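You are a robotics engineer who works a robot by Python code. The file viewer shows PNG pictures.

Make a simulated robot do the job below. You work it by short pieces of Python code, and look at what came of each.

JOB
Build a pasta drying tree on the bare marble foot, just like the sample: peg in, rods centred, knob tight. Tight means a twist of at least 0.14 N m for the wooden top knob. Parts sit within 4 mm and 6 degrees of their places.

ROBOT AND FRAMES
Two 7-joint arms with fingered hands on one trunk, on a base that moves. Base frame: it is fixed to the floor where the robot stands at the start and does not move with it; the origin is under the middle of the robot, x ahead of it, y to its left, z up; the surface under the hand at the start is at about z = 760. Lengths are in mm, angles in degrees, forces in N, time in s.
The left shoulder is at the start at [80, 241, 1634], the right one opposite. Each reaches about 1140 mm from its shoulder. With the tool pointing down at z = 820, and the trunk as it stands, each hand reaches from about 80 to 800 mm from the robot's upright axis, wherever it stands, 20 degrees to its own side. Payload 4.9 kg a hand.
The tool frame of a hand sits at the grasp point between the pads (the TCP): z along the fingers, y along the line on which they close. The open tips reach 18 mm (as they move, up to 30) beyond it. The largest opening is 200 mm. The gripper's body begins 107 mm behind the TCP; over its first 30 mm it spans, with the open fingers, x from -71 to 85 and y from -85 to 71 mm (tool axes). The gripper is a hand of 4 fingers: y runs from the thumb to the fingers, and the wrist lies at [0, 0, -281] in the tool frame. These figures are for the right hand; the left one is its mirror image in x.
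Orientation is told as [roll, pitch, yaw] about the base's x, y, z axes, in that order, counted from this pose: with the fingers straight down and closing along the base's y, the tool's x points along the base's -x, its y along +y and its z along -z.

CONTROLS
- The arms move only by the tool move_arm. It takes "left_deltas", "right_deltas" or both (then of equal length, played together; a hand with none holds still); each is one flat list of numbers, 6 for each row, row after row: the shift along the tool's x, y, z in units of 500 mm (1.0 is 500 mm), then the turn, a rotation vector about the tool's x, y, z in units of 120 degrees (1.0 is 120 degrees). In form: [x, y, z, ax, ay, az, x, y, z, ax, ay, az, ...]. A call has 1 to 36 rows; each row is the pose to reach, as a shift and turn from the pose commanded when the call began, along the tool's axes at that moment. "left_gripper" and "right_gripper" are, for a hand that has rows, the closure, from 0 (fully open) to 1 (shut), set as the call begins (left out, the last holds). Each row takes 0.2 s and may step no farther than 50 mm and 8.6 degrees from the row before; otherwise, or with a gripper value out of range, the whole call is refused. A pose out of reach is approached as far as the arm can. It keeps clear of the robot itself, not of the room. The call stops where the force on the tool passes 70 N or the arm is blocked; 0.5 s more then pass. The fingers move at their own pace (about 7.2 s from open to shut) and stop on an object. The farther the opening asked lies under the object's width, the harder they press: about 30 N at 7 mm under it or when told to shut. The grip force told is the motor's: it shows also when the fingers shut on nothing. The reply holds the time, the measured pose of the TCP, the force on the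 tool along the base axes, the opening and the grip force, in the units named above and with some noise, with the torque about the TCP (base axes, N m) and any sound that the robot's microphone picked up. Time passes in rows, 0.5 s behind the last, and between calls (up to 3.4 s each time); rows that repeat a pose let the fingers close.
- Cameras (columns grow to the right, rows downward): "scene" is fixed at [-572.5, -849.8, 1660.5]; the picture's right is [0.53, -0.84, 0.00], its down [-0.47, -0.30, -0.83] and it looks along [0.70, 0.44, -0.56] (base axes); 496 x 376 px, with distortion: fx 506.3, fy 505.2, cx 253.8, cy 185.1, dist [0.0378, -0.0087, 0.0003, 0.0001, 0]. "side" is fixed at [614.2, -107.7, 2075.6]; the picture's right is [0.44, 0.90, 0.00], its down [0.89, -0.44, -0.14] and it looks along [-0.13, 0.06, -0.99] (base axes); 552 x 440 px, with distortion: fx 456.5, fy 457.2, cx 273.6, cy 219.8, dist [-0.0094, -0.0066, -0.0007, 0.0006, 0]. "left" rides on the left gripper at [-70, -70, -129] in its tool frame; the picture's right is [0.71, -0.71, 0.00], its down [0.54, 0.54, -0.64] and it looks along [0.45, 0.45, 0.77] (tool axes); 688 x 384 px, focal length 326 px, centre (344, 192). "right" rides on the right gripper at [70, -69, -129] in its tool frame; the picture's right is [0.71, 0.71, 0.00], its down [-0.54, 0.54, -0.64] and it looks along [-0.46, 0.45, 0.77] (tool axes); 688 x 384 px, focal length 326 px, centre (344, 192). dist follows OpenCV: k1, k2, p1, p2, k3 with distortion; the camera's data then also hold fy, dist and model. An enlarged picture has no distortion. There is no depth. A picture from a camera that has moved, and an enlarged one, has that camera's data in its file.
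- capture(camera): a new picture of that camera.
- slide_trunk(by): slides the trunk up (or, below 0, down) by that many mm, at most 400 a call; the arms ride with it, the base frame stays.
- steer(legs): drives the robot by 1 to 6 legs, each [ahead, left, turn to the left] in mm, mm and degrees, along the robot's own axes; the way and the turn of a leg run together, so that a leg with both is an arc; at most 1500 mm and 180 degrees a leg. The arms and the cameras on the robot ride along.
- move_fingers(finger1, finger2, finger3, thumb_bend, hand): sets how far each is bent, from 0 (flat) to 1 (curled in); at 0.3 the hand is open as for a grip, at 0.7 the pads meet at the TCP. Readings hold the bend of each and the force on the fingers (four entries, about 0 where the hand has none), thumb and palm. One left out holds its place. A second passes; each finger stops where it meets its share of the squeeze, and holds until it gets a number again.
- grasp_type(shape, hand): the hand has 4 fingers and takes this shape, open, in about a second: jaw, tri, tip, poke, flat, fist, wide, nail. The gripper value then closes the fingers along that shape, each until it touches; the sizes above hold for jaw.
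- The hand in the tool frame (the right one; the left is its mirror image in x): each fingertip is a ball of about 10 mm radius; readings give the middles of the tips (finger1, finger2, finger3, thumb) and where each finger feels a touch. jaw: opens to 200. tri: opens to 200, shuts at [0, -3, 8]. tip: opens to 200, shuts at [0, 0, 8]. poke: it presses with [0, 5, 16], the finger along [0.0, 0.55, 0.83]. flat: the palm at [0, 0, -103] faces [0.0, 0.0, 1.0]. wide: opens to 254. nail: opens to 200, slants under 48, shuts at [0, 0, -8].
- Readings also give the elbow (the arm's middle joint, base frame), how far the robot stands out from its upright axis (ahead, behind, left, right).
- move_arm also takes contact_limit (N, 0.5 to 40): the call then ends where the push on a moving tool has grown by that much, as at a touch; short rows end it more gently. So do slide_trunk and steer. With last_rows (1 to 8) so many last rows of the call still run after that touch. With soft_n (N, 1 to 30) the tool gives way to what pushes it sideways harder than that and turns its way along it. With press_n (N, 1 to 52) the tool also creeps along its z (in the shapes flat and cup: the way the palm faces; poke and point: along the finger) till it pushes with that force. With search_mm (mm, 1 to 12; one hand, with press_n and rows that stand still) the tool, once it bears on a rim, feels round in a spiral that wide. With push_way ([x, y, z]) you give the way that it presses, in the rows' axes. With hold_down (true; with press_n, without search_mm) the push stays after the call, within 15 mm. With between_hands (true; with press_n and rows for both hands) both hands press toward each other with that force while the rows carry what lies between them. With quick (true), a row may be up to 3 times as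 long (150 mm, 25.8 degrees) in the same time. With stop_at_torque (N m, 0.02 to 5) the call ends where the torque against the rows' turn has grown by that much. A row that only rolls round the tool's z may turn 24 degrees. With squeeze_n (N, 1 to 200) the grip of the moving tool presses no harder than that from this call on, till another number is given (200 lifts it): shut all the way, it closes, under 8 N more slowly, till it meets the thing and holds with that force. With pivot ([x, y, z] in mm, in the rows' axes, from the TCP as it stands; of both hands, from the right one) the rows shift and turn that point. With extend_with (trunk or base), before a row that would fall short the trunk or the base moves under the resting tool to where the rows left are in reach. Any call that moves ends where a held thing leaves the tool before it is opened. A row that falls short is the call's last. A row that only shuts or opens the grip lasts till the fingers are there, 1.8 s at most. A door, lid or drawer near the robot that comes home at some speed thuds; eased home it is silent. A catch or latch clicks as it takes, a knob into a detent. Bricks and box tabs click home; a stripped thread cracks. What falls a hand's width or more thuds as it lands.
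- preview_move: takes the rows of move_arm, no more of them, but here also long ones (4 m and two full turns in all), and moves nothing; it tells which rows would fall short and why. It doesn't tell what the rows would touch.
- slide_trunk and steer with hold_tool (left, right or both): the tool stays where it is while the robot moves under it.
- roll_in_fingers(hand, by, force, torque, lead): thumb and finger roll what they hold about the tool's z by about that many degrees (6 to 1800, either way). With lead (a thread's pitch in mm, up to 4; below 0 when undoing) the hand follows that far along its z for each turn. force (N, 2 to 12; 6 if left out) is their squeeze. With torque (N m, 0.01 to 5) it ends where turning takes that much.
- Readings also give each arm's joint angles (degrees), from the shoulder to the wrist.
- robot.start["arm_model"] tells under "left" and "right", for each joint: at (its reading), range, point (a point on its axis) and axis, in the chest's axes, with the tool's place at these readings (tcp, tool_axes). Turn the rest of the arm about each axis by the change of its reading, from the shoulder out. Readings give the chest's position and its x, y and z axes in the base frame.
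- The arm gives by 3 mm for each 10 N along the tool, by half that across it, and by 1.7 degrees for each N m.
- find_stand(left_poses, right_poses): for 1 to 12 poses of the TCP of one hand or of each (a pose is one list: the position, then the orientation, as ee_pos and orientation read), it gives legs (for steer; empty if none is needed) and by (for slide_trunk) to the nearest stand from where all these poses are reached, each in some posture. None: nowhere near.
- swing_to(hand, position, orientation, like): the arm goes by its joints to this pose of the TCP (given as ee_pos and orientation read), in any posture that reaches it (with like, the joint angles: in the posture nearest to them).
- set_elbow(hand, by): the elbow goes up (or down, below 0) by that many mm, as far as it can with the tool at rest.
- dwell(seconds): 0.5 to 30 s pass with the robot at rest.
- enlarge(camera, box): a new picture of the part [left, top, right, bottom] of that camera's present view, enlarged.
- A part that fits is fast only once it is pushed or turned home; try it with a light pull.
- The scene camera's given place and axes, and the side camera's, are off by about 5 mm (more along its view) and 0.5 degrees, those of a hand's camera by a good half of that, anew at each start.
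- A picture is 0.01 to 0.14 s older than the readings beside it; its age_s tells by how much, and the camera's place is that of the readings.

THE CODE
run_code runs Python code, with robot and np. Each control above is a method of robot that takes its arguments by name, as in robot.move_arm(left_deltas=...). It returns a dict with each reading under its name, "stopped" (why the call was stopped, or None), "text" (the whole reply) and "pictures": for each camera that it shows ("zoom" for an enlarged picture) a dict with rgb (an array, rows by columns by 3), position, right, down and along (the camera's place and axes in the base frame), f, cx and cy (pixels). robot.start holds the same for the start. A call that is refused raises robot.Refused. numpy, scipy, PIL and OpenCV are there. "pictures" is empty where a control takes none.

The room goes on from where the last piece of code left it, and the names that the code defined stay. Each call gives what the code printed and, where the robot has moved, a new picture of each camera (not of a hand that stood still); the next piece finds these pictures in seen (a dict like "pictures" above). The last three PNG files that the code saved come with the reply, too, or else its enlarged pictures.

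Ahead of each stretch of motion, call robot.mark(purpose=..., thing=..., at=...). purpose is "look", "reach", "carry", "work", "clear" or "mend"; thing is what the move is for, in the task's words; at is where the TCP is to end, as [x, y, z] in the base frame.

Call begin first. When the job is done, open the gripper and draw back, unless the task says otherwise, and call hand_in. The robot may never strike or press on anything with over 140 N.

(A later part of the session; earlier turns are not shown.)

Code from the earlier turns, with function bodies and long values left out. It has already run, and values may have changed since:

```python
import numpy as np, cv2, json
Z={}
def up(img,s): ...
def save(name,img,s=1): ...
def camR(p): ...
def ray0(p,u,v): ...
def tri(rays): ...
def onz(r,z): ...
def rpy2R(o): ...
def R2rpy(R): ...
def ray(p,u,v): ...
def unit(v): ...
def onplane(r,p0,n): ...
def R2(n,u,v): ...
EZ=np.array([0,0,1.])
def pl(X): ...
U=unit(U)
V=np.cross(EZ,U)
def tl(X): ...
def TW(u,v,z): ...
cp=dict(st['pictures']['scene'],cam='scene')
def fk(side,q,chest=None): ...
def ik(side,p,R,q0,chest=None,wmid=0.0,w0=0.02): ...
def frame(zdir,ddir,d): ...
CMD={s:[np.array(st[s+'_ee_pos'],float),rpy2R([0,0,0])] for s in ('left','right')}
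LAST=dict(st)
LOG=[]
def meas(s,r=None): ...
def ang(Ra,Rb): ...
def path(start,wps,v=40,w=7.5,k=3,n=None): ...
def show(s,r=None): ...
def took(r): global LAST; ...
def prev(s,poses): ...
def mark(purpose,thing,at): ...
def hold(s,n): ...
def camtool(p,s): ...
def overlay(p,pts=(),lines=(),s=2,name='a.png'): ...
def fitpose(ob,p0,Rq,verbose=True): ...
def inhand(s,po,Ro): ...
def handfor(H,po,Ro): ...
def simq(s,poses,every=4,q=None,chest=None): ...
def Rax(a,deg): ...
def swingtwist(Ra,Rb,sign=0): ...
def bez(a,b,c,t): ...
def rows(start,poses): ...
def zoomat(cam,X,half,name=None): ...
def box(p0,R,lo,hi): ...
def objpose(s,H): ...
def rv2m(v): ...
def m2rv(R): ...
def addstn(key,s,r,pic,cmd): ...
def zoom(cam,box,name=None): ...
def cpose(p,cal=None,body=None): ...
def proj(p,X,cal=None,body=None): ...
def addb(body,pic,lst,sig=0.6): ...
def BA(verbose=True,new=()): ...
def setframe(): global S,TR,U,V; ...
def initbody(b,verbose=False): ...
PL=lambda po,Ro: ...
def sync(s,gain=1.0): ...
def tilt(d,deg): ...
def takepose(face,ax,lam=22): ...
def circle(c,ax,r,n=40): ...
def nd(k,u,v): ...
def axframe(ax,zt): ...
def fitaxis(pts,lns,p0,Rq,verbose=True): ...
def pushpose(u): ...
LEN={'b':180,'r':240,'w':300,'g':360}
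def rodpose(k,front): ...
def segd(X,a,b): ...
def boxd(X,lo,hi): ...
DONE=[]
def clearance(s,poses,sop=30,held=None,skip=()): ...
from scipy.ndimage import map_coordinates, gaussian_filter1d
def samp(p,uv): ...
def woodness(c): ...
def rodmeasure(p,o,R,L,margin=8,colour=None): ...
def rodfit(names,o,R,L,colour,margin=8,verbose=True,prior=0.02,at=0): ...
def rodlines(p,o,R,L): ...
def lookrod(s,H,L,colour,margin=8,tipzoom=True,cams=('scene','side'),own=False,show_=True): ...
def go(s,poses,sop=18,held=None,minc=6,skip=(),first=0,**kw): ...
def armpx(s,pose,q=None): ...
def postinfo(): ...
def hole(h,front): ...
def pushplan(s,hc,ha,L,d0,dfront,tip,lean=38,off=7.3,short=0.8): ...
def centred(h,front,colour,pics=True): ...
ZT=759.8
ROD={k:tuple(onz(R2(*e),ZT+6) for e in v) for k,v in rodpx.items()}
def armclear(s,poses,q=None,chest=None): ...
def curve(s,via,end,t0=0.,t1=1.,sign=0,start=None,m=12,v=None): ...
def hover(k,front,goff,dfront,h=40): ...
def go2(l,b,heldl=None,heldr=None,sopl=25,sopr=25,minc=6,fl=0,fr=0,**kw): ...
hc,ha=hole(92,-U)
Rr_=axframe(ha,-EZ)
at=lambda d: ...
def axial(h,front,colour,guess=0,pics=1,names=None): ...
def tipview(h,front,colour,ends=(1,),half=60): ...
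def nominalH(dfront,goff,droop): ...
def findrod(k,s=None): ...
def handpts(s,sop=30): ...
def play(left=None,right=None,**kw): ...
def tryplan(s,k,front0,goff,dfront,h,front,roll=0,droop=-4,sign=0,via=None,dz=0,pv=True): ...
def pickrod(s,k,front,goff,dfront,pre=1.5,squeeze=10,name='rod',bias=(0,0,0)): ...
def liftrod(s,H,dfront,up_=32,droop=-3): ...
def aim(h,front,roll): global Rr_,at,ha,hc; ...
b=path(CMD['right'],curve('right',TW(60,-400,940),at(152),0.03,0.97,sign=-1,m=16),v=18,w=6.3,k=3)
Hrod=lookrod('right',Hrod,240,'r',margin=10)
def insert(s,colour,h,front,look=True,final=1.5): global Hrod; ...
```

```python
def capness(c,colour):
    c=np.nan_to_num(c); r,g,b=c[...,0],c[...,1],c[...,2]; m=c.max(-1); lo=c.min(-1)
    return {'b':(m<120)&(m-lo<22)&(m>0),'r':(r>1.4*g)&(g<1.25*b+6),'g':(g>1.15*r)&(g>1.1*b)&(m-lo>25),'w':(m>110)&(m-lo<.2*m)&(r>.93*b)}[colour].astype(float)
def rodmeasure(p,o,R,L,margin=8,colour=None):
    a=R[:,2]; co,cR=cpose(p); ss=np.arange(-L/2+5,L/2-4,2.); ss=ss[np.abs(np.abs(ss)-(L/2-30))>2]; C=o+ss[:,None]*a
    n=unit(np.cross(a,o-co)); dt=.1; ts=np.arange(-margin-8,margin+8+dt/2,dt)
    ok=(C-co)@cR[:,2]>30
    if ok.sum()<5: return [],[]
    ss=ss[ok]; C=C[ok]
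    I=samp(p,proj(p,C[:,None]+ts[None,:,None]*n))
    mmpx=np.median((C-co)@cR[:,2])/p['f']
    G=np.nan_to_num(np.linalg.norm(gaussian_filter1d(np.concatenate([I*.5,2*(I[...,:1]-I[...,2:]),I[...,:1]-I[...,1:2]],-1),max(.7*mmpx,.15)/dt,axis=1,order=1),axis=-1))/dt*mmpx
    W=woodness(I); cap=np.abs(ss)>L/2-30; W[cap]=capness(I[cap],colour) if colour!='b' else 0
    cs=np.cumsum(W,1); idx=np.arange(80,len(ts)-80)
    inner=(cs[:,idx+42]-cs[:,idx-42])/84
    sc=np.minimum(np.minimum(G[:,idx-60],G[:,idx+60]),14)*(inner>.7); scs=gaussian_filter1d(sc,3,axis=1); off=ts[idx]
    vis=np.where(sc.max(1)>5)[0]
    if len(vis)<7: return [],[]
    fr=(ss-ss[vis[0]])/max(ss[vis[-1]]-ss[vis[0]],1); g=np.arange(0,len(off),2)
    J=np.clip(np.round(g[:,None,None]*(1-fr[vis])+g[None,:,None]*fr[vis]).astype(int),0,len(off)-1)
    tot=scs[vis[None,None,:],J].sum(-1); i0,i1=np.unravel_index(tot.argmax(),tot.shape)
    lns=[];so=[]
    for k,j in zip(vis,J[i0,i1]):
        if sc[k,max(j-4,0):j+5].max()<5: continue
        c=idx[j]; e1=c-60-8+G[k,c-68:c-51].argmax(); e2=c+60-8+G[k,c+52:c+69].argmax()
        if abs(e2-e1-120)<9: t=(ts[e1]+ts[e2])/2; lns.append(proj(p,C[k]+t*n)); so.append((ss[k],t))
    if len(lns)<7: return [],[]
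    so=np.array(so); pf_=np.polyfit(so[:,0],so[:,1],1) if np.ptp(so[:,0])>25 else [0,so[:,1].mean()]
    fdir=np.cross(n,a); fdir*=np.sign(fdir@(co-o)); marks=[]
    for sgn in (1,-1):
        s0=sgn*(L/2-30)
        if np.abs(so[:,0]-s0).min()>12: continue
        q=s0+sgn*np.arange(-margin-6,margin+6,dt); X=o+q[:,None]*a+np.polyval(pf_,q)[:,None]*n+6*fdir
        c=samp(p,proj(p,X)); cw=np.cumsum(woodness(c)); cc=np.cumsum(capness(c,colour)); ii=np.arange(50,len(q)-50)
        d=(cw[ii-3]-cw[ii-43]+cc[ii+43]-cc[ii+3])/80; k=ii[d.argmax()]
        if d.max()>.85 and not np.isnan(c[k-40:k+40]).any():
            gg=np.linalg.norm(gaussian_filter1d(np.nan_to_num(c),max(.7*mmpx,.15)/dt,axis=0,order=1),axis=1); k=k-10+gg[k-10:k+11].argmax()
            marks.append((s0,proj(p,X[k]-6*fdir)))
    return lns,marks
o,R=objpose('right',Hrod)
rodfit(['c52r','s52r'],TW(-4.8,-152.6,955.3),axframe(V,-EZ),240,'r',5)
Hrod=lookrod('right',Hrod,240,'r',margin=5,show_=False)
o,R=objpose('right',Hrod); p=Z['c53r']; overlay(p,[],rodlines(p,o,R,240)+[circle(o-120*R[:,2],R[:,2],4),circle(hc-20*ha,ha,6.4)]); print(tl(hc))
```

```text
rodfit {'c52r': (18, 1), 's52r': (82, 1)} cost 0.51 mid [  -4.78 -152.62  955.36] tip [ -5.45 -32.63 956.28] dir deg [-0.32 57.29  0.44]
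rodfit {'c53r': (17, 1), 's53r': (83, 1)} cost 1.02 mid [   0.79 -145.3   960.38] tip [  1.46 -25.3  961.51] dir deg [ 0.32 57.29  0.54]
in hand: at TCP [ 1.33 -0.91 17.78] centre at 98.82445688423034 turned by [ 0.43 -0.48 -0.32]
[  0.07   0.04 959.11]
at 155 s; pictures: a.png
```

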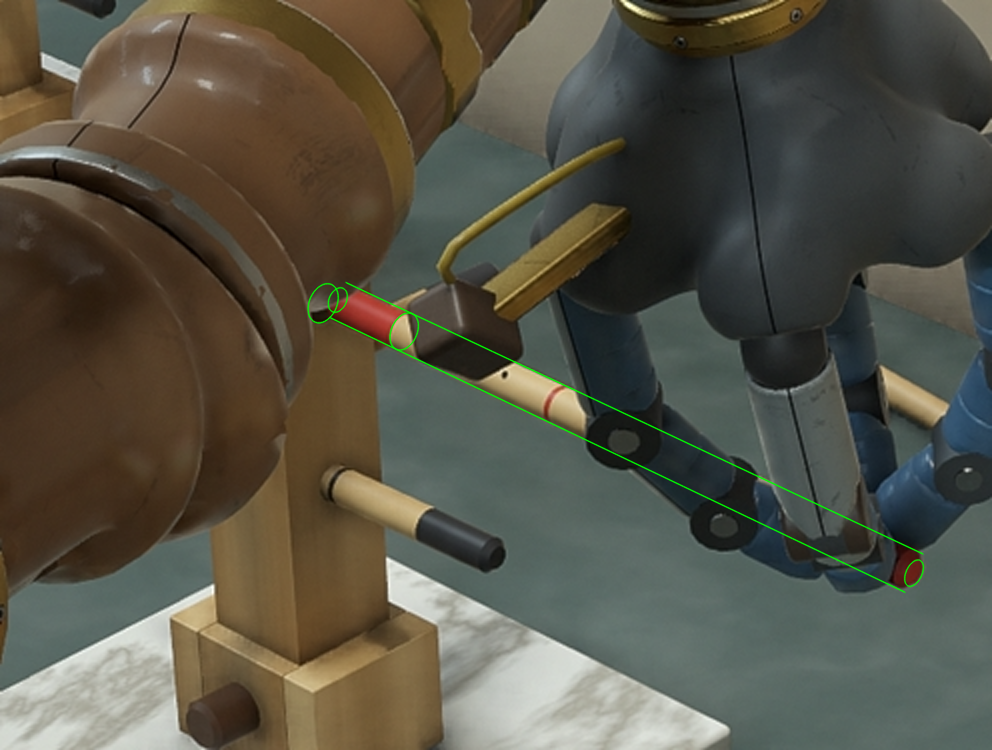

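```python
import inspect
def soften(s,L,frac):
    """aim off by a share of the present error, as the arm tends to overshoot small corrections"""
    global Hrod
    o,R=objpose(s,Hrod); w=o+L/2*R[:,2]-hc; w=w-(w@ha)*ha; print('tip error uvz',w@TR)
    Hrod=(Hrod[0]-frac*CMD[s][1].T@w,Hrod[1])
soften('right',240,0.25)
r=insert('right','r',124,V)
x=axial(124,V,'r',0,pics=0)
```

```text
tip error uvz [ 1.41 -0.01  2.51]
clear {'post': (11, 30), 'rods': (55, 30)}
right t=161.4 uvz [  -4.18 -103.4   974.3 ] off cmd [-1.92 -2.77 -2.61] [0.14 0.05 0.38] F [-0.8, -0.7, 0.8] T [-0.08, -0.01, 0.03] w 15.6 gf 10.4
   tips [[14.4, -2.9, 5.7], [-2.5, 14.0, 6.5], [-14.1, 3.0, 6.0], [-0.5, -13.5, 5.9]] ff [7.5, 8.7, 10.6, 0.0, 8.1, 0.0] q [-20.0, -13.4, -7.7, 117.0, -11.4, -91.9, -7.1] chest [3.5, 3.1, 1633.9]
   extra {'right_touch': [[9.5, 0.4, 13.9], [0.1, 9.9, 12.5], [-9.3, -0.2, 14.2], [-1.5, -8.0, 11.8]], "right joints allow a turn about the tool's z of": [180.0, -170.0]}
r 124 past the middle by -2.1 tilt [ 0.04 -0.31] {'c54m': (0, 0), 's54m': (59, 1)} cost 1.9
at 161 s; pictures: scene, right, side, a.png
```

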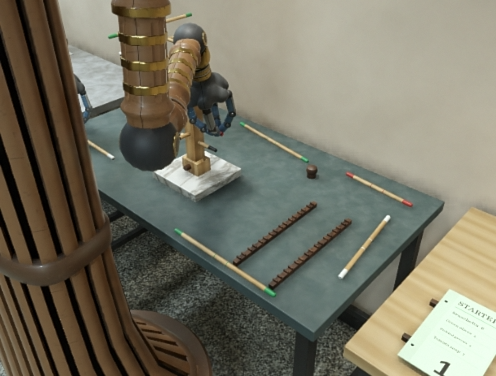

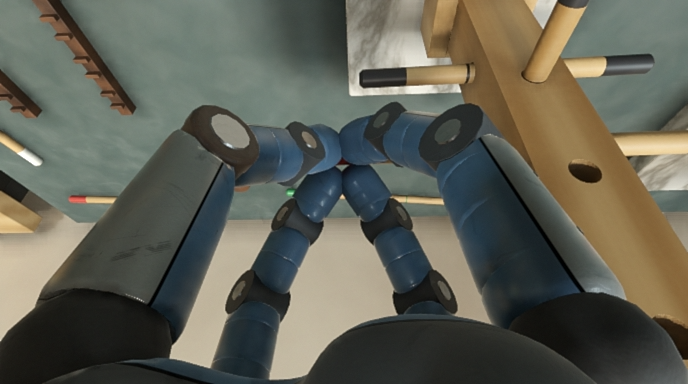

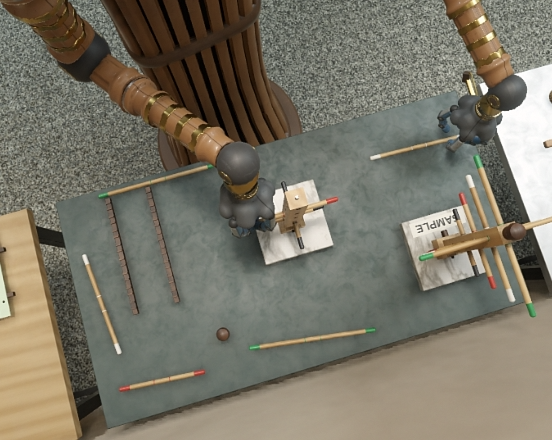

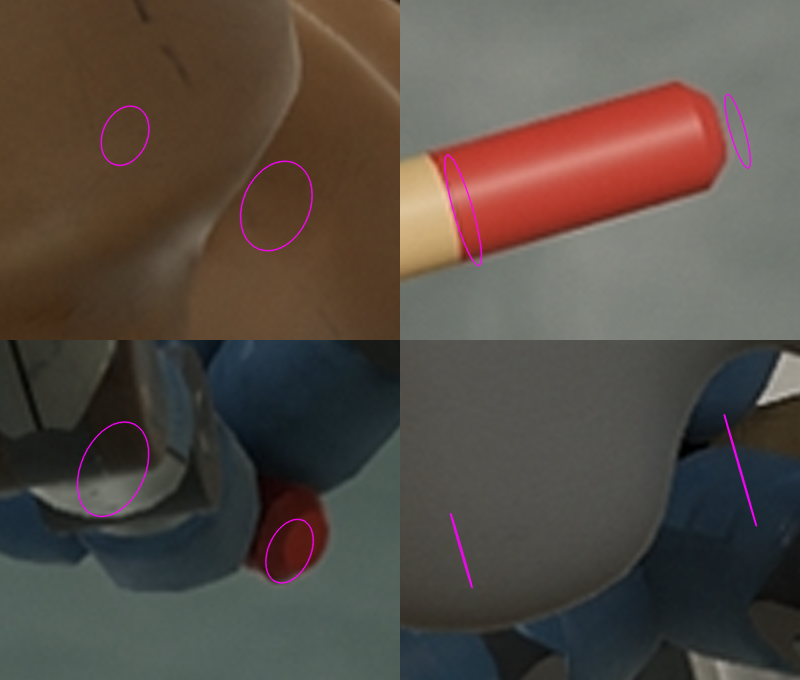

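```python
for i,l in enumerate(LOG):
    for s in ('left','right'):
        if l[s+'_gripper_force']>3 and l[s+'_shape']=='jaw' and l[s+'_grip_width']<25:
            print(i,l['time_s'],s,tl(np.array(l[s+'_ee_pos'])).round(),l[s+'_orientation'],l[s+'_fingertips'],l[s+'_finger forces'])
print({k:(tl(a).round(),tl(b).round()) for k,(a,b) in ROD.items()})
```

```text
26 85.0 left [-46. 487. 780.] [0.3, -0.1, -144.8] [[-15.5, -0.8, 5.2], [1.5, 15.6, 6.0], [16.4, 0.3, 7.0], [-0.4, -17.2, 5.8]] [3.8, 3.5, 4.1, 0.0, 3.6, 0.0]
27 86.1 left [-46. 485. 791.] [0.3, -0.1, -144.8] [[-14.8, -3.1, 5.4], [2.0, 14.4, 5.6], [14.6, 1.9, 6.3], [0.1, -14.6, 6.0]] [6.2, 6.4, 6.3, 0.1, 5.0, 0.0]
28 88.8 left [-21. 356. 824.] [-3.6, 3.3, -145.4] [[-14.8, -3.1, 5.4], [2.0, 14.4, 5.6], [14.6, 1.9, 6.3], [-0.3, -13.6, 4.9]] [7.0, 7.0, 7.0, 0.0, 5.3, 0.1]
29 89.7 left [-21. 356. 824.] [-3.6, 3.3, -145.4] [[-14.8, -3.1, 5.4], [2.0, 14.4, 5.6], [14.6, 1.9, 6.3], [-0.3, -13.6, 4.9]] [7.1, 7.0, 7.0, 0.1, 5.4, 0.0]
30 94.0 left [ -1. 185. 912.] [-3.6, 3.2, -145.4] [[-14.8, -3.1, 5.4], [2.0, 14.4, 5.6], [14.6, 1.9, 6.3], [-0.3, -13.6, 4.9]] [7.0, 7.0, 6.9, 0.0, 5.4, 0.0]
31 98.1 left [ -1. 116. 911.] [-3.6, 3.7, -144.4] [[-14.8, -3.1, 5.4], [2.0, 14.4, 5.6], [14.6, 1.9, 6.3], [-0.3, -13.6, 4.9]] [7.0, 6.9, 7.1, 0.0, 5.3, 0.0]
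34 107.0 right [238. -84. 778.] [0.0, -0.1, 125.6] [[16.4, -0.4, 5.5], [-0.5, 16.1, 6.2], [-16.0, 0.9, 5.8], [-0.2, -17.5, 7.8]] [3.4, 3.5, 3.9, 0.0, 3.9, 0.0]
35 108.5 right [236. -86. 799.] [0.0, -0.1, 125.6] [[12.6, -3.0, 5.9], [-1.9, 13.0, 5.5], [-13.6, 0.6, 6.5], [-0.1, -14.9, 6.5]] [7.0, 6.9, 6.8, 0.0, 4.6, 0.1]
36 110.0 right [226. -86. 820.] [-4.2, -4.3, 126.0] [[13.9, -3.9, 5.7], [-2.4, 12.9, 5.3], [-13.4, 2.3, 7.0], [-0.1, -14.9, 6.5]] [7.2, 7.5, 7.3, 0.1, 4.9, 0.0]
37 114.5 right [193.  -0. 942.] [-5.6, -5.2, -143.3] [[13.9, -3.9, 5.7], [-2.4, 12.9, 5.3], [-13.4, 2.3, 7.0], [-0.1, -14.9, 6.5]] [7.2, 7.4, 7.4, 0.1, 5.0, 0.0]
38 119.8 right [ 85.  -1. 942.] [-5.1, -5.0, -143.1] [[13.9, -3.9, 5.7], [-2.4, 12.9, 5.3], [-13.4, 2.3, 7.0], [-0.1, -14.9, 6.5]] [7.2, 7.4, 7.4, 0.0, 5.0, 0.0]
39 121.1 right [ 75.  -1. 942.] [-5.1, -5.0, -143.1] [[13.9, -3.9, 5.7], [-2.4, 12.9, 5.3], [-13.4, 2.3, 7.0], [-0.1, -14.9, 6.5]] [7.1, 7.4, 7.5, 0.0, 4.9, 0.0]
43 132.3 right [ 260. -551.  779.] [-0.1, 0.1, 123.2] [[15.5, -0.6, 7.0], [-1.2, 15.6, 7.1], [-15.9, 1.0, 7.2], [-0.2, -16.8, 7.0]] [3.6, 3.7, 4.3, 0.0, 4.6, 0.1]
44 134.2 right [ 245. -551.  820.] [-6.2, -6.1, 123.2] [[13.2, -2.0, 6.3], [-1.5, 13.5, 6.1], [-11.5, 0.0, 4.0], [0.6, -12.3, 4.2]] [8.2, 9.8, 0.0, 0.1, 0.0, 0.0]
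45 136.5 right [ 251. -555.  794.] [-6.3, -6.2, 123.1] [[14.2, -1.5, 6.0], [-2.4, 13.7, 6.5], [-10.3, 0.2, 3.6], [0.6, -12.3, 4.2]] [6.9, 6.8, 8.3, 0.1, 0.1, 0.1]
49 144.8 right [ 264. -363.  780.] [-0.2, 0.3, 121.6] [[15.9, -0.5, 6.9], [-1.2, 15.6, 7.0], [-16.8, 2.1, 7.4], [0.7, -16.8, 7.7]] [3.3, 3.4, 5.1, 0.0, 6.2, 0.1]
50 146.5 right [ 262. -363.  810.] [-0.1, 0.3, 121.7] [[13.8, -1.6, 5.9], [-2.5, 14.0, 6.5], [-14.1, 1.0, 6.9], [-0.5, -13.5, 5.9]] [6.5, 7.0, 7.9, 0.1, 7.9, 0.0]
51 153.4 right [  -9. -254.  969.] [11.0, -10.5, -58.2] [[14.4, -2.9, 5.7], [-2.5, 14.0, 6.5], [-14.1, 3.0, 6.0], [-0.5, -13.5, 5.9]] [7.3, 9.4, 10.9, 0.0, 8.6, 0.1]
52 154.7 right [  -5. -247.  975.] [10.9, -10.5, -58.7] [[14.4, -2.9, 5.7], [-2.5, 14.0, 6.5], [-14.1, 3.0, 6.0], [-0.5, -13.5, 5.9]] [7.2, 9.3, 10.9, 0.0, 8.6, 0.0]
53 161.4 right [  -4. -103.  974.] [10.6, -10.6, -58.1] [[14.4, -2.9, 5.7], [-2.5, 14.0, 6.5], [-14.1, 3.0, 6.0], [-0.5, -13.5, 5.9]] [7.5, 8.7, 10.6, 0.0, 8.1, 0.0]
{'bL': (array([-47., 329., 766.]), array([-45., 511., 766.])), 'wL': (array([-117.,  286.,  765.]), array([-105.,  586.,  767.])), 'bF': (array([ 236., -104.,  766.]), array([234.,  76., 768.])), 'gF': (array([ 309., -210.,  765.]), array([359., 147., 769.])), 'gN': (array([-229., -515.,  768.]), array([-227., -155.,  765.])), 'wR': (array([ -76., -595.,  766.]), array([ 222., -561.,  766.])), 'r1': (array([ 249., -582.,  766.]), array([ 266., -342.,  766.])), 'r2': (array([ 316., -585.,  766.]), array([ 335., -345.,  766.]))}
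at 161 s; pictures: none, as the robot has not moved
```

```python
DONE.append(('r','V',124))
tryplan('right','r2',-V,99,(-1,1),156,U,roll=15,via=TW(-250,-380,1030))
tryplan('right','r2',-V,99,(-1,1),156,U,roll=25,via=TW(-250,-380,1030))
tryplan('right','r2',-V,99,(-1,1),156,-U,roll=-15,via=TW(330,-100,1000))
tryplan('right','r2',-V,99,(-1,1),156,-U,roll=0,via=TW(330,-100,1000))
```

```text
--- r2 156 roll 15 tool z [-0.07  0.26 -0.96]
right arm {'post': (-38, 12), 'srods': (58, 15), 'rods': (42, 11)} q end [-28.  52.  42.   2. -22. -85. -21.] min j6 -92.0 j7 -21.0 44.0 min j4 2.0
clear {'post': (10, 9), 'table': (77, 0), 'column': (75, 9), 'rods': (32, 8)}
clear {'post': (-2, 3), 'rods': (52, 3)}
right hand would fall short: row 4 (row 4: the arm is stretched; short by 4.0 mm and 1.0 degrees; another posture of the arm reaches the last pose; with extend_with the robot looks for a place from which the rows are in reach)
--- r2 156 roll 25 tool z [-0.07  0.42 -0.9 ]
right arm {'post': (-34, 13), 'rods': (28, 13)} q end [-19.  48.  48.   2. -13. -84. -42.] min j6 -92.0 j7 -42.0 44.0 min j4 2.0
clear {'post': (10, 9), 'table': (77, 0), 'column': (75, 9), 'rods': (29, 8)}
clear {'post': (9, 3), 'rods': (50, 3)}
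right hand would fall short: row 4 (row 4: the arm is stretched; short by 4.0 mm and 1.0 degrees; another posture of the arm reaches the last pose; with extend_with the robot looks for a place from which the rows are in reach)
--- r2 156 roll -15 tool z [ 0.07  0.26 -0.96]
right arm {'post': (93, 15)} q end [-54.   7.  37. 102.   8. -97. 163.] min j6 -97.0 j7 2.0 163.0 min j4 11.0
clear {'post': (10, 9), 'table': (71, 0), 'wall': (75, 1), 'rods': (36, 9)}
clear {'post': (-1, 3), 'rods': (51, 3)}
right hand would fall short: row 4 (row 4: the arm is stretched; short by 4.0 mm and 1.0 degrees; another posture of the arm reaches the last pose; with extend_with the robot looks for a place from which the rows are in reach)
--- r2 156 roll 0 tool z [ 0.07 -0.   -1.  ]
right arm {'post': (68, 16)} q end [ -55.   13.   34.   96.   -9. -104.  164.] min j6 -104.0 j7 2.0 164.0 min j4 11.0
clear {'post': (10, 9), 'table': (71, 0), 'wall': (75, 1), 'rods': (36, 9)}
clear {'post': (-4, 3), 'rods': (55, 3)}
right hand would fall short: row 4 (row 4: the arm is stretched; short by 4.0 mm and 1.0 degrees; another posture of the arm reaches the last pose; with extend_with the robot looks for a place from which the rows are in reach)
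at 161 s; pictures: scene, side
```

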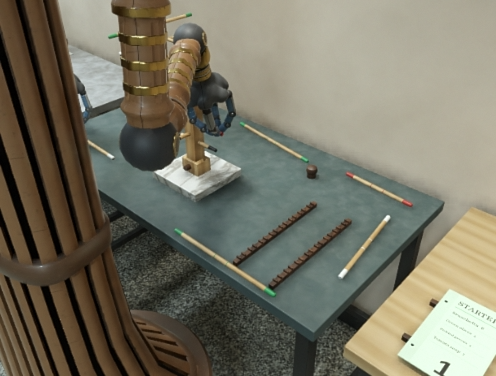

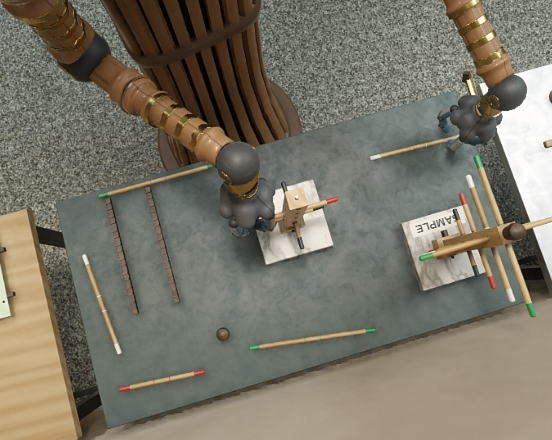

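```python
print([ (j['range']) for j in robot.start['arm_model']['right']['joints']] if isinstance(robot.start['arm_model']['right'],dict) and 'joints' in robot.start['arm_model']['right'] else robot.start['arm_model']['right'])
def qat(s,pose,dz=0,q0=None):
    ch=np.array(LAST['chest position'])+[0,0,dz]; q=np.array(LAST[s+'_joint angles']) if q0 is None else q0
    for p,R in curve(s,(CMD[s][0]+pose[0])/2,pose,m=8): q,e=ik(s,p,R,q,ch,wmid=0.3,w0=0.02)
    return q.round(),np.round(e,1)
for dz in (0,-60,-90,-120):
    print(dz,'r2',qat('right',hover('r2',-V,99,(-1,1),0),dz),'gF',qat('right',hover('gF',V,100,(1,1),0),dz))
```

```text
{'at': [42.39, 20.16, -12.67, 88.55, 4.6, -108.06, -119.03], 'range': [[-107.0, 107.0], [-66.0, 124.0], [-147.0, 147.0], [2.0, 147.0], [-164.0, 164.0], [-115.0, 115.0], [-172.0, 172.0]], 'point': [[73.7, -238.0, 111.1], [74.1, -238.2, 0.8], [108.7, -269.6, -125.0], [223.5, -361.7, -404.3], [342.9, -431.7, -401.7], [575.7, -561.1, -313.0], [576.1, -561.2, -383.0]], 'axis': [[0.0036, -0.0017, -1.0], [-0.6742, -0.7385, -0.0012], [0.2579, -0.2339, -0.9374], [-0.506, -0.8592, 0.0752], [0.8293, -0.4607, 0.3161], [-0.4854, -0.8743, -0.0009], [0.0061, -0.0023, -1.0]], 'slides': [False, False, False, False, False, False, False], 'tcp': [577.4, -561.7, -593.7], 'tool_axes': [[-1.0, 0.0001, -0.0061], [0.0001, 1.0, -0.0023], [0.0061, -0.0023, -1.0]]}
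0 r2 (array([ 12.,  44.,  16.,  11., -13., -52.,  44.]), np.float64(26.6)) gF (array([ -6.,  45.,   3.,  11.,  -3., -52., -22.]), np.float64(33.2))
-60 r2 (array([ 11.,  42.,  13.,  23., -10., -65.,  43.]), np.float64(0.0)) gF (array([ -6.,  48.,   2.,  11.,  -2., -59., -22.]), np.float64(2.9))
-90 r2 (array([  8.,  37.,  15.,  37.,  -9., -74.,  42.]), np.float64(0.0)) gF (array([ -6.,  40.,   2.,  32.,  -1., -72., -22.]), np.float64(0.0))
-120 r2 (array([  7.,  35.,  16.,  46.,  -9., -80.,  41.]), np.float64(0.0)) gF (array([ -7.,  37.,   2.,  42.,  -1., -79., -22.]), np.float64(0.0))
at 161 s; pictures: none, as the robot has not moved
```

```python
def tryins(s,colour,goff,dfront,h,front,roll,dz,droop=0,sign=0,done=None):
    global DONE
    keep=DONE; DONE=done or DONE
    L=LEN[colour]; H=nominalH(dfront,goff-1,droop); hc,ha=hole(h,front); Rr=Rax(ha,roll)@axframe(ha,-EZ)
    at=lambda d:handfor(H,hc-d*ha,Rr); ch=np.array(LAST['chest position'])+[0,0,dz]; e=at(L/2+30)
    q=np.array(LAST[s+'_joint angles'])
    for p,R in curve(s,(CMD[s][0]+e[0])/2,e,m=8,sign=sign): q,_=ik(s,p,R,q,ch,wmid=0.3,w0=0.02)
    C=[at(d) for d in np.linspace(L/2+30,0,4)]; es=[]; qq=q
    for p,R in C: qq,e_=ik(s,p,R,qq,ch,wmid=0.3); es.append(round(e_,1))
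    print('--',s,colour,h,'front',(front@TR).round(),'dfront',dfront,'roll',roll,'dz',dz,'err',es,'q0',q.round())
    armclear(s,C,q=q,chest=ch); clearance(s,C,16); DONE=keep
D0=list(DONE); D1=D0+[('r','U',156)]; D2=D1+[('w','V',188)]; D3=D2+[('w','U',220)]; D4=D3+[('g','V',252)]
tryins('right','r',99,(-1,1),156,U,20,-80)
tryins('right','r',99,(-1,1),156,U,35,-80)
tryins('right','r',99,(-1,1),156,-U,-15,-80,sign=1)
tryins('right','r',99,(-1,1),156,-U,-25,-80,sign=1)
for ro in (15,25,35): tryins('left','w',100,(-1,1),188,-V,ro,-80,done=D1)
for df in ((1,1),(-1,1)):
    for ro in (-15,-30): tryins('right','w',100,df,220,-U,ro,-80,done=D2,sign=1 if df[0]<0 else -1)
for ro in (-25,-35,-45): tryins('right','g',100,(1,1),252,V,ro,-80,done=D3)
for dz in (-80,0,100):
    tryins('right','g',100,(1,1),284,-U,-25,dz,done=D4,sign=-1)
```

```text
-- right r 156 front [ 1. -0.  0.] dfront (-1, 1) roll 20 dz -80 err [np.float64(0.0), np.float64(0.0), np.float64(0.0), np.float64(0.0)] q0 [-23. -28. -21. 140.   3. -99.   7.]
right arm {} q end [ -16.  -12.  -12.  130.   14. -106.   -2.] min j6 -106.0 j7 -2.0 7.0 min j4 130.0
clear {'post': (13, 3), 'column': (62, 0), 'rods': (52, 3)}
-- right r 156 front [ 1. -0.  0.] dfront (-1, 1) roll 35 dz -80 err [np.float64(0.0), np.float64(0.0), np.float64(0.0), np.float64(0.0)] q0 [-20. -38. -13. 141.  19. -82.  -6.]
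right arm {} q end [-16. -19.  -3. 131.  29. -93. -10.] min j6 -93.0 j7 -10.0 -5.0 min j4 131.0
clear {'post': (16, 3), 'column': (62, 0), 'rods': (48, 3)}
-- right r 156 front [-1.  0.  0.] dfront (-1, 1) roll -15 dz -80 err [np.float64(0.0), np.float64(0.0), np.float64(0.0), np.float64(0.0)] q0 [ -24.   29.   17.   82.    6. -105.  155.]
right arm {'post': (82, 2)} q end [ -33.   12.   17.  106.   11. -111.  165.] min j6 -111.0 j7 155.0 165.0 min j4 82.0
clear {'post': (12, 3), 'rods': (52, 3)}
-- right r 156 front [-1.  0.  0.] dfront (-1, 1) roll -25 dz -80 err [np.float64(0.0), np.float64(0.0), np.float64(0.0), np.float64(0.0)] q0 [ -20.   26.   17.   83.   17. -102.  153.]
right arm {} q end [ -28.    8.   16.  108.   22. -105.  164.] min j6 -105.0 j7 153.0 164.0 min j4 83.0
clear {'post': (17, 3), 'rods': (50, 3)}
-- left w 188 front [ 0. -1.  0.] dfront (-1, 1) roll 15 dz -80 err [np.float64(0.0), np.float64(0.0), np.float64(0.0), np.float64(0.0)] q0 [ -81.  -24.   75.  129.   23. -105.  -35.]
left arm {} q end [ -89.  -13.   63.  130.    7. -110.  -23.] min j6 -110.0 j7 -35.0 -23.0 min j4 129.0
clear {'post': (13, 3), 'srods': (57, 0), 'rods': (53, 3)}
-- left w 188 front [ 0. -1.  0.] dfront (-1, 1) roll 25 dz -80 err [np.float64(0.0), np.float64(0.0), np.float64(0.0), np.float64(0.0)] q0 [-64. -26.  60. 133.  21. -92. -36.]
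left arm {} q end [-72. -18.  42. 135.   2. -98. -21.] min j6 -98.0 j7 -37.0 -21.0 min j4 133.0
clear {'post': (17, 3), 'srods': (57, 0), 'rods': (50, 3)}
-- left w 188 front [ 0. -1.  0.] dfront (-1, 1) roll 35 dz -80 err [np.float64(0.0), np.float64(0.0), np.float64(0.0), np.float64(0.0)] q0 [-52. -31.  47. 135.  19. -76. -37.]
left arm {} q end [-58. -24.  26. 137.  -5. -84. -19.] min j6 -84.0 j7 -37.0 -19.0 min j4 135.0
clear {'post': (17, 3), 'srods': (58, 0), 'rods': (48, 3)}
-- right w 220 front [-1.  0.  0.] dfront (1, 1) roll -15 dz -80 err [np.float64(0.0), np.float64(0.0), np.float64(0.0), np.float64(0.0)] q0 [  -6.   34.   -8.   81.   19. -108. -106.]
right arm {} q end [  11.   17.  -35.  111.   25. -115.  -90.] min j6 -115.0 j7 -105.0 -90.0 min j4 81.0
clear {'post': (19, 3), 'rods': (52, 3)}
-- right w 220 front [-1.  0.  0.] dfront (1, 1) roll -30 dz -80 err [np.float64(0.0), np.float64(0.0), np.float64(0.0), np.float64(0.0)] q0 [  -3.   30.   -3.   83.   31. -102. -110.]
right arm {} q end [  -5.   10.   -6.  114.   31. -109. -100.] min j6 -109.0 j7 -110.0 -100.0 min j4 83.0
clear {'post': (18, 3), 'rods': (49, 3)}
-- right w 220 front [-1.  0.  0.] dfront (-1, 1) roll -15 dz -80 err [np.float64(0.0), np.float64(0.0), np.float64(0.0), np.float64(12.4)] q0 [ -25.   36.   22.   80.    2. -110.  152.]
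right arm {'post': (90, 1)} q end [ -11.   14.   -8.  111.   17. -115.  172.] min j6 -115.0 j7 152.0 172.0 min j4 80.0
clear {'post': (19, 3), 'rods': (52, 3)}
-- right w 220 front [-1.  0.  0.] dfront (-1, 1) roll -30 dz -80 err [np.float64(0.0), np.float64(0.0), np.float64(0.0), np.float64(0.0)] q0 [ -20.   31.   22.   83.   19. -106.  152.]
right arm {} q end [ -30.   10.   22.  114.   26. -111.  165.] min j6 -111.0 j7 151.0 165.0 min j4 83.0
clear {'post': (18, 3), 'rods': (49, 3)}
-- right g 252 front [-0.  1.  0.] dfront (1, 1) roll -25 dz -80 err [np.float64(20.4), np.float64(11.7), np.float64(0.0), np.float64(0.0)] q0 [   3.  -18.    4.  147.    0. -106.  -42.]
right arm {} q end [   3.   -9.  -34.  140.  -22. -111.  -17.] min j6 -111.0 j7 -45.0 -17.0 min j4 140.0
clear {'post': (20, 3), 'rods': (50, 3)}
-- right g 252 front [-0.  1.  0.] dfront (1, 1) roll -35 dz -80 err [np.float64(34.4), np.float64(24.1), np.float64(0.2), np.float64(0.0)] q0 [  7. -28.   0. 147.  -1. -85. -43.]
right arm {} q end [ 20. -24. -48. 142. -34. -91. -26.] min j6 -91.0 j7 -49.0 -26.0 min j4 142.0
clear {'post': (20, 3), 'rods': (47, 2)}
-- right g 252 front [-0.  1.  0.] dfront (1, 1) roll -45 dz -80 err [np.float64(28.2), np.float64(18.6), np.float64(0.0), np.float64(0.0)] q0 [-20. -42.  13. 147.  -9. -62. -20.]
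right arm {} q end [-32. -21. -11. 141. -37. -88.  -4.] min j6 -88.0 j7 -16.0 -4.0 min j4 141.0
clear {'post': (20, 3), 'rods': (45, 3)}
-- right g 284 front [-1.  0.  0.] dfront (1, 1) roll -25 dz -80 err [np.float64(0.0), np.float64(0.0), np.float64(0.0), np.float64(0.0)] q0 [  -3.   38.   -5.   80.   29. -108. -106.]
right arm {'rods': (81, 1)} q end [  16.   19.  -34.  117.   36. -115.  -86.] min j6 -115.0 j7 -106.0 -86.0 min j4 80.0
clear {'post': (37, 3), 'rods': (50, 3)}
-- right g 284 front [-1.  0.  0.] dfront (1, 1) roll -25 dz 0 err [np.float64(0.0), np.float64(0.0), np.float64(0.0), np.float64(0.0)] q0 [  -4.   35.   -4.   75.   26. -101. -111.]
right arm {} q end [  -7.   10.   -7.  112.   26. -110. -100.] min j6 -110.0 j7 -111.0 -100.0 min j4 75.0
clear {'post': (37, 3), 'rods': (50, 3)}
-- right g 284 front [-1.  0.  0.] dfront (1, 1) roll -25 dz 100 err [np.float64(0.0), np.float64(0.0), np.float64(0.0), np.float64(0.0)] q0 [  -5.   33.   -2.   64.   25.  -89. -117.]
right arm {} q end [  -8.    6.   -6.  103.   24.  -98. -106.] min j6 -98.0 j7 -117.0 -106.0 min j4 64.0
clear {'post': (37, 3), 'rods': (50, 3)}
at 161 s; pictures: none, as the robot has not moved
```

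```python
findrod('gN'); print(tl(ROD['gN'][0]),tl(ROD['gN'][1]))
for ro in (-15,-25,-35): tryins('right','g',93,(1,1),252,V,ro,0,done=D0+[('w','V',188)])
tryins('left','w',100,(-1,1),188,-V,20,0)
p=zoomat('side',TW(-228,-430,766),120); overlay(p,[TW(-228,-428,766)],[circle(TW(-228,-428,780),EZ,45)],name='b.png')
```

```text
rodfit {'c54f': (145, 1), 's54f': (145, 2)} cost 1.56 mid [-227.54 -335.44  766.81] tip [-226.09 -155.45  766.85] dir deg [ 0.46 57.29  0.01]
[-228.98 -515.44  766.77] [-226.09 -155.45  766.85]
-- right g 252 front [-0.  1.  0.] dfront (1, 1) roll -15 dz 0 err [np.float64(0.0), np.float64(0.0), np.float64(0.0), np.float64(0.0)] q0 [ -10.  -19.   13.  139.    3. -106.  -37.]
right arm {} q end [ -22.   -7.   -6.  130.  -10. -110.  -11.] min j6 -110.0 j7 -37.0 -11.0 min j4 130.0
clear {'post': (13, 3), 'rods': (52, 2)}
-- right g 252 front [-0.  1.  0.] dfront (1, 1) roll -25 dz 0 err [np.float64(0.0), np.float64(0.0), np.float64(0.0), np.float64(0.0)] q0 [-13. -27.  13. 142.   1. -90. -33.]
right arm {} q end [-23. -13. -10. 132. -19. -99.  -9.] min j6 -99.0 j7 -33.0 -9.0 min j4 132.0
clear {'post': (13, 3), 'rods': (49, 2)}
-- right g 252 front [-0.  1.  0.] dfront (1, 1) roll -35 dz 0 err [np.float64(0.0), np.float64(0.0), np.float64(0.0), np.float64(0.0)] q0 [-16. -36.  12. 142.  -3. -73. -27.]
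right arm {} q end [-22. -19. -14. 133. -28. -87.  -6.] min j6 -87.0 j7 -27.0 -6.0 min j4 133.0
clear {'post': (14, 3), 'rods': (47, 2)}
-- left w 188 front [ 0. -1.  0.] dfront (-1, 1) roll 20 dz 0 err [np.float64(0.0), np.float64(0.0), np.float64(0.0), np.float64(0.0)] q0 [-64. -25.  56. 123.  19. -87. -38.]
left arm {} q end [-69. -18.  39. 125.   3. -92. -21.] min j6 -92.0 j7 -38.0 -21.0 min j4 123.0
clear {'post': (15, 3), 'srods': (57, 0), 'rods': (52, 3)}
at 161 s; pictures: a.png, b.png
```

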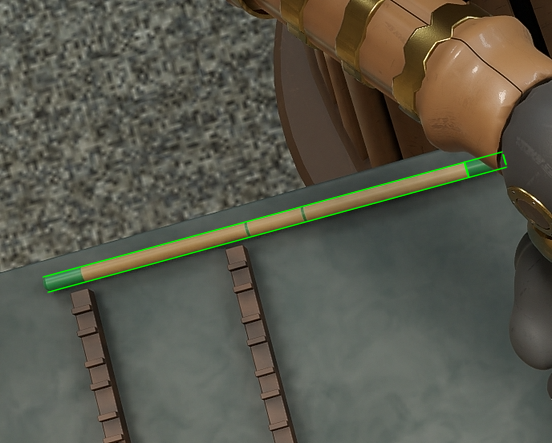

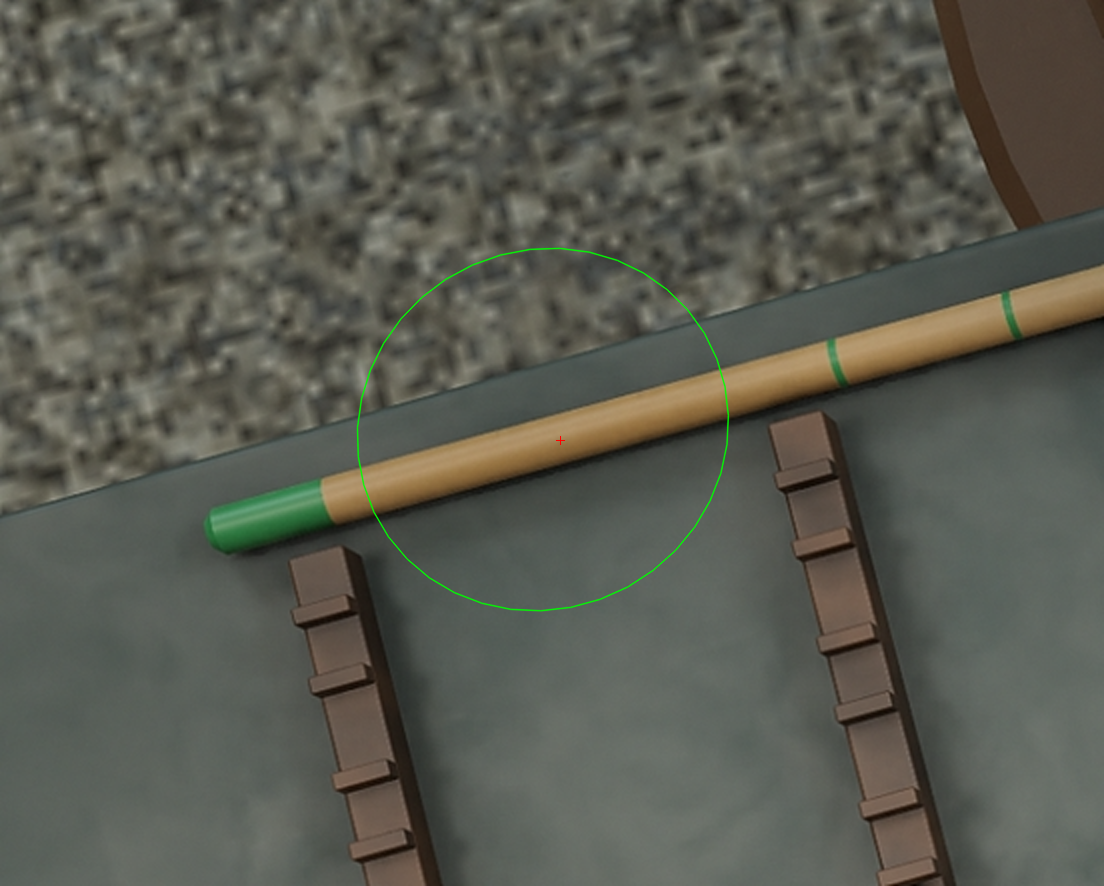

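```python
def leave(s,ha_,wps,v=42,still=2):
    p0,R0=CMD[s]; p1=p0-R0[:,2]*12-ha_*8; p2=p1-R0[:,2]*12-ha_*25
    return p2,hold(s,still),[(p1,R0,8),(p2,R0,20)]
p2,l0,w0=leave('right',V,None)
hv=hover('gN',V,93,(1,1),40)
l=l0+path(CMD['right'],w0+curve('right',TW(-130,-380,1000),hv,start=(p2,CMD['right'][1]),m=8,t1=.8),v=42,k=2.5)
armpx('right',hv); print('hole px',proj(cp,TW(0,30,1023)),proj(cp,TW(0,200,1023)),len(l))
armclear('right',l)
mark('clear','red rod',p2)
r=go('right',l,sop=24,first=3,minc=4,skip=('rods',),right_gripper=0.82)
x=axial(124,V,'r',0,pics=0); save('a.png',tipview(124,V,'r',(1,-1)))
findrod('gN','right'); save('a.png',tipview(124,V,'r',(1,-1)))
```

```text
[-21. -45.  21. 110.  16. -68. -36.] 0.009058862714652829 shoulder, elbow, wrist in scene px [[130.0, -146.0], [93.0, 162.0], [248.0, 163.0]]
hole px [185.06  99.2 ] [148.47  83.51] 19
right arm {'post': (90, 1)} q end [-11. -42.  20. 110.  14. -70. -43.] min j6 -94.0 j7 -43.0 -7.0 min j4 110.0
clear {'post': (14, 0), 'table': (40, 15)}
right t=166.3 uvz [-229.72 -433.23  814.9 ] off cmd [-2.22 -4.49 -3.9 ] [0.   0.   0.44] F [-0.1, -0.5, -0.2] T [0.0, 0.04, -0.01] w 35.7 gf 0.0
   tips [[28.0, 0.0, 8.2], [0.2, 27.7, 7.8], [-28.0, 0.0, 8.5], [0.3, -27.9, 8.5]] ff [0.0, 0.1, 0.1, 0.0, 0.0, 0.0] q [-12.4, -43.1, 19.6, 109.9, 14.3, -69.1, -42.7] chest [1.2, 1.4, 1633.3]
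   extra {"right joints allow a turn about the tool's z of": [50.0, -220.0]}
r 124 past the middle by -1.68 tilt [-0.24 -0.18] {'c55m': (55, 2), 's55m': (91, 2)} cost 2.8
rodfit {'c55f': (102, 1), 's55f': (107, 1)} cost 1.09 mid [-227.55 -335.6   766.89] tip [-226.16 -155.61  767.17] dir deg [ 0.44 57.29  0.09]
at 166 s; pictures: scene, right, side, b.png, a.png
```

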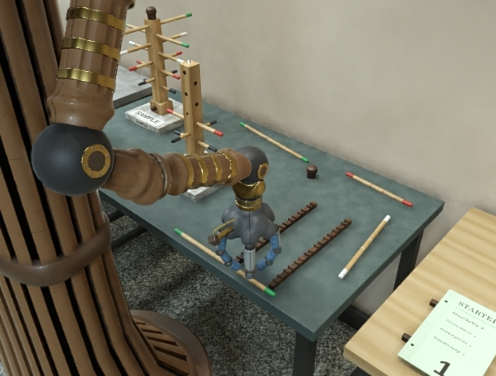

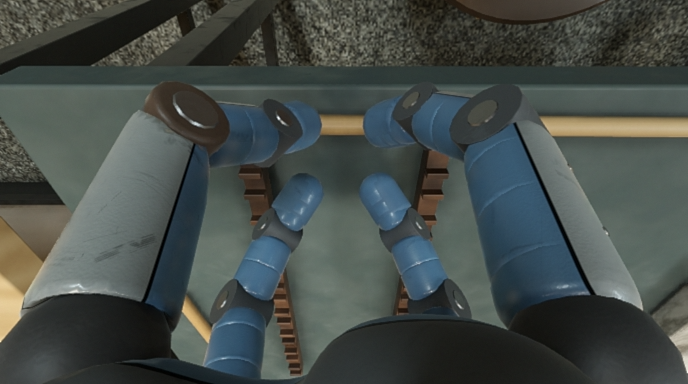

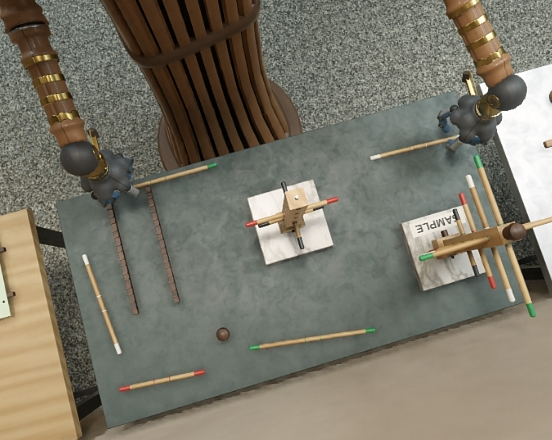

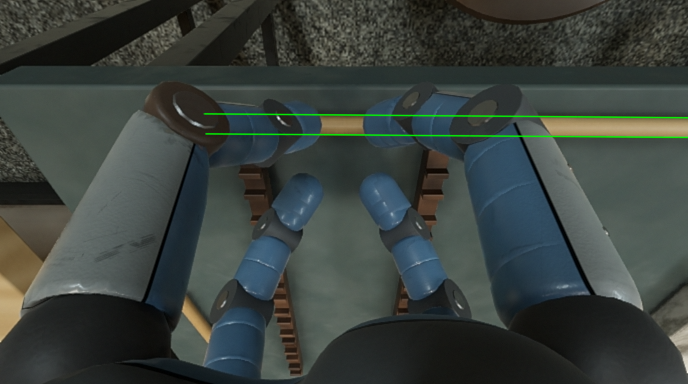

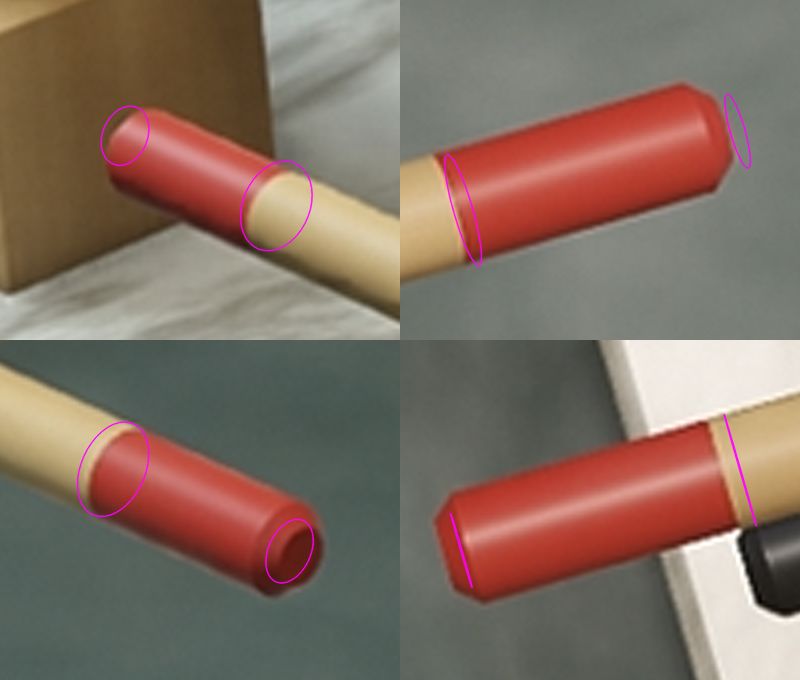

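```python
sync('right',0.8)
findrod('wL')
Hrod=pickrod('left','wL',-V,98,(-1,1),name='white rod')
aim(188,-V,20); 
mark('carry','white rod',handfor(nominalH((-1,1),97,0),hc-182*ha,Rr_)[0])
Hrod=liftrod('left',Hrod,(-1,1),up_=22,droop=0)
Hrod=lookrod('left',Hrod,300,'w',margin=10)
```

```text
rodfit {'c55f': (7, 0), 's55f': (116, 1)} cost 1.44 mid [-110.46  435.26  768.84] tip [-104.26  585.11  771.41] dir deg [ 2.37 57.24  0.98]
left t=168.4 uvz [-105.99  533.14  779.  ] off cmd [ 0.41 -0.09  1.  ] [-0.08 -0.05  0.35] F [-0.6, 0.3, 6.6] T [0.05, 0.05, 0.01] w 26.3 gf 0.2
   tips [[-22.2, -0.2, 8.5], [0.5, 23.3, 8.7], [21.7, 0.4, 7.7], [0.3, -21.2, 8.0]] ff [2.1, 0.3, 0.8, 0.1, 2.6, 0.1] q [-86.0, -32.1, 81.9, 67.9, 34.9, -67.0, -66.3] chest [0.0, -0.3, 1634.5]
   extra {'left_touch': [[-19.5, -1.2, 18.5], None, [19.5, -1.9, 18.9], [-0.2, -23.0, 18.6]], "left joints allow a turn about the tool's z of": [130.0, -260.0]}
left t=170.0 uvz [-105.97  533.04  779.  ] off cmd [ 0.41 -0.19  1.  ] [-0.11 -0.19  0.35] F [0.7, -0.1, 4.6] T [0.0, -0.01, 0.01] w 16.5 gf 4.8
   tips [[-15.2, -0.8, 7.5], [0.6, 15.5, 8.6], [15.8, 0.5, 8.1], [-0.3, -17.5, 8.1]] ff [4.2, 5.2, 3.6, 0.0, 4.8, 0.0] q [-85.9, -32.1, 81.8, 67.9, 34.9, -67.0, -66.3] chest [0.2, -0.1, 1634.4]
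   extra {'left_mean force': [-0.15, -0.48, 4.2], 'left_touch': [[-10.7, 3.9, 10.1], [-3.5, 10.8, 10.1], [12.1, -4.3, 10.0], [4.7, -11.8, 10.5]], 'right_mean force': [-0.22, -0.14, 0.17], "left joints allow a turn about the tool's z of": [130.0, -260.0]}
   (resynced)
at pick [-0.21 -0.41  8.48] 98.04388675437562
left t=171.5 uvz [-108.04  536.85  800.2 ] off cmd [-1.4  4.1 -0.8] [-0.08 -0.05  0.35] F [0.3, 1.2, -1.0] T [0.04, 0.01, 0.0] w 16.9 gf 10.0
   tips [[-13.4, -2.4, 5.6], [2.8, 13.4, 5.7], [13.9, 2.0, 6.0], [0.0, -13.9, 5.5]] ff [6.5, 7.4, 6.7, 0.0, 6.2, 0.0] q [-83.5, -33.0, 80.7, 72.1, 34.9, -69.9, -65.5] chest [2.0, 1.4, 1633.4]
   extra {'left_touch': [[-11.1, 3.3, 14.9], [-0.1, 10.4, 14.1], [11.2, -2.2, 14.3], [3.9, -12.5, 12.7]], "left joints allow a turn about the tool's z of": [130.0, -260.0]}
rodfit {'c58r': (0, 0), 'c58r2': (0, 0), 's58r': (106, 1), 's58r2': (110, 1)} cost 0.06 mid [-106.35  438.11  786.09] tip [-108.72  288.12  786.34] dir deg [ -0.91 -57.29   0.1 ]
in hand: at TCP [ 0.8   0.79 15.07] centre at 94.90635723099722 turned by [-0.07 -0.07 -1.46]
at 171 s; pictures: scene, left, side, a.png, b.png
```

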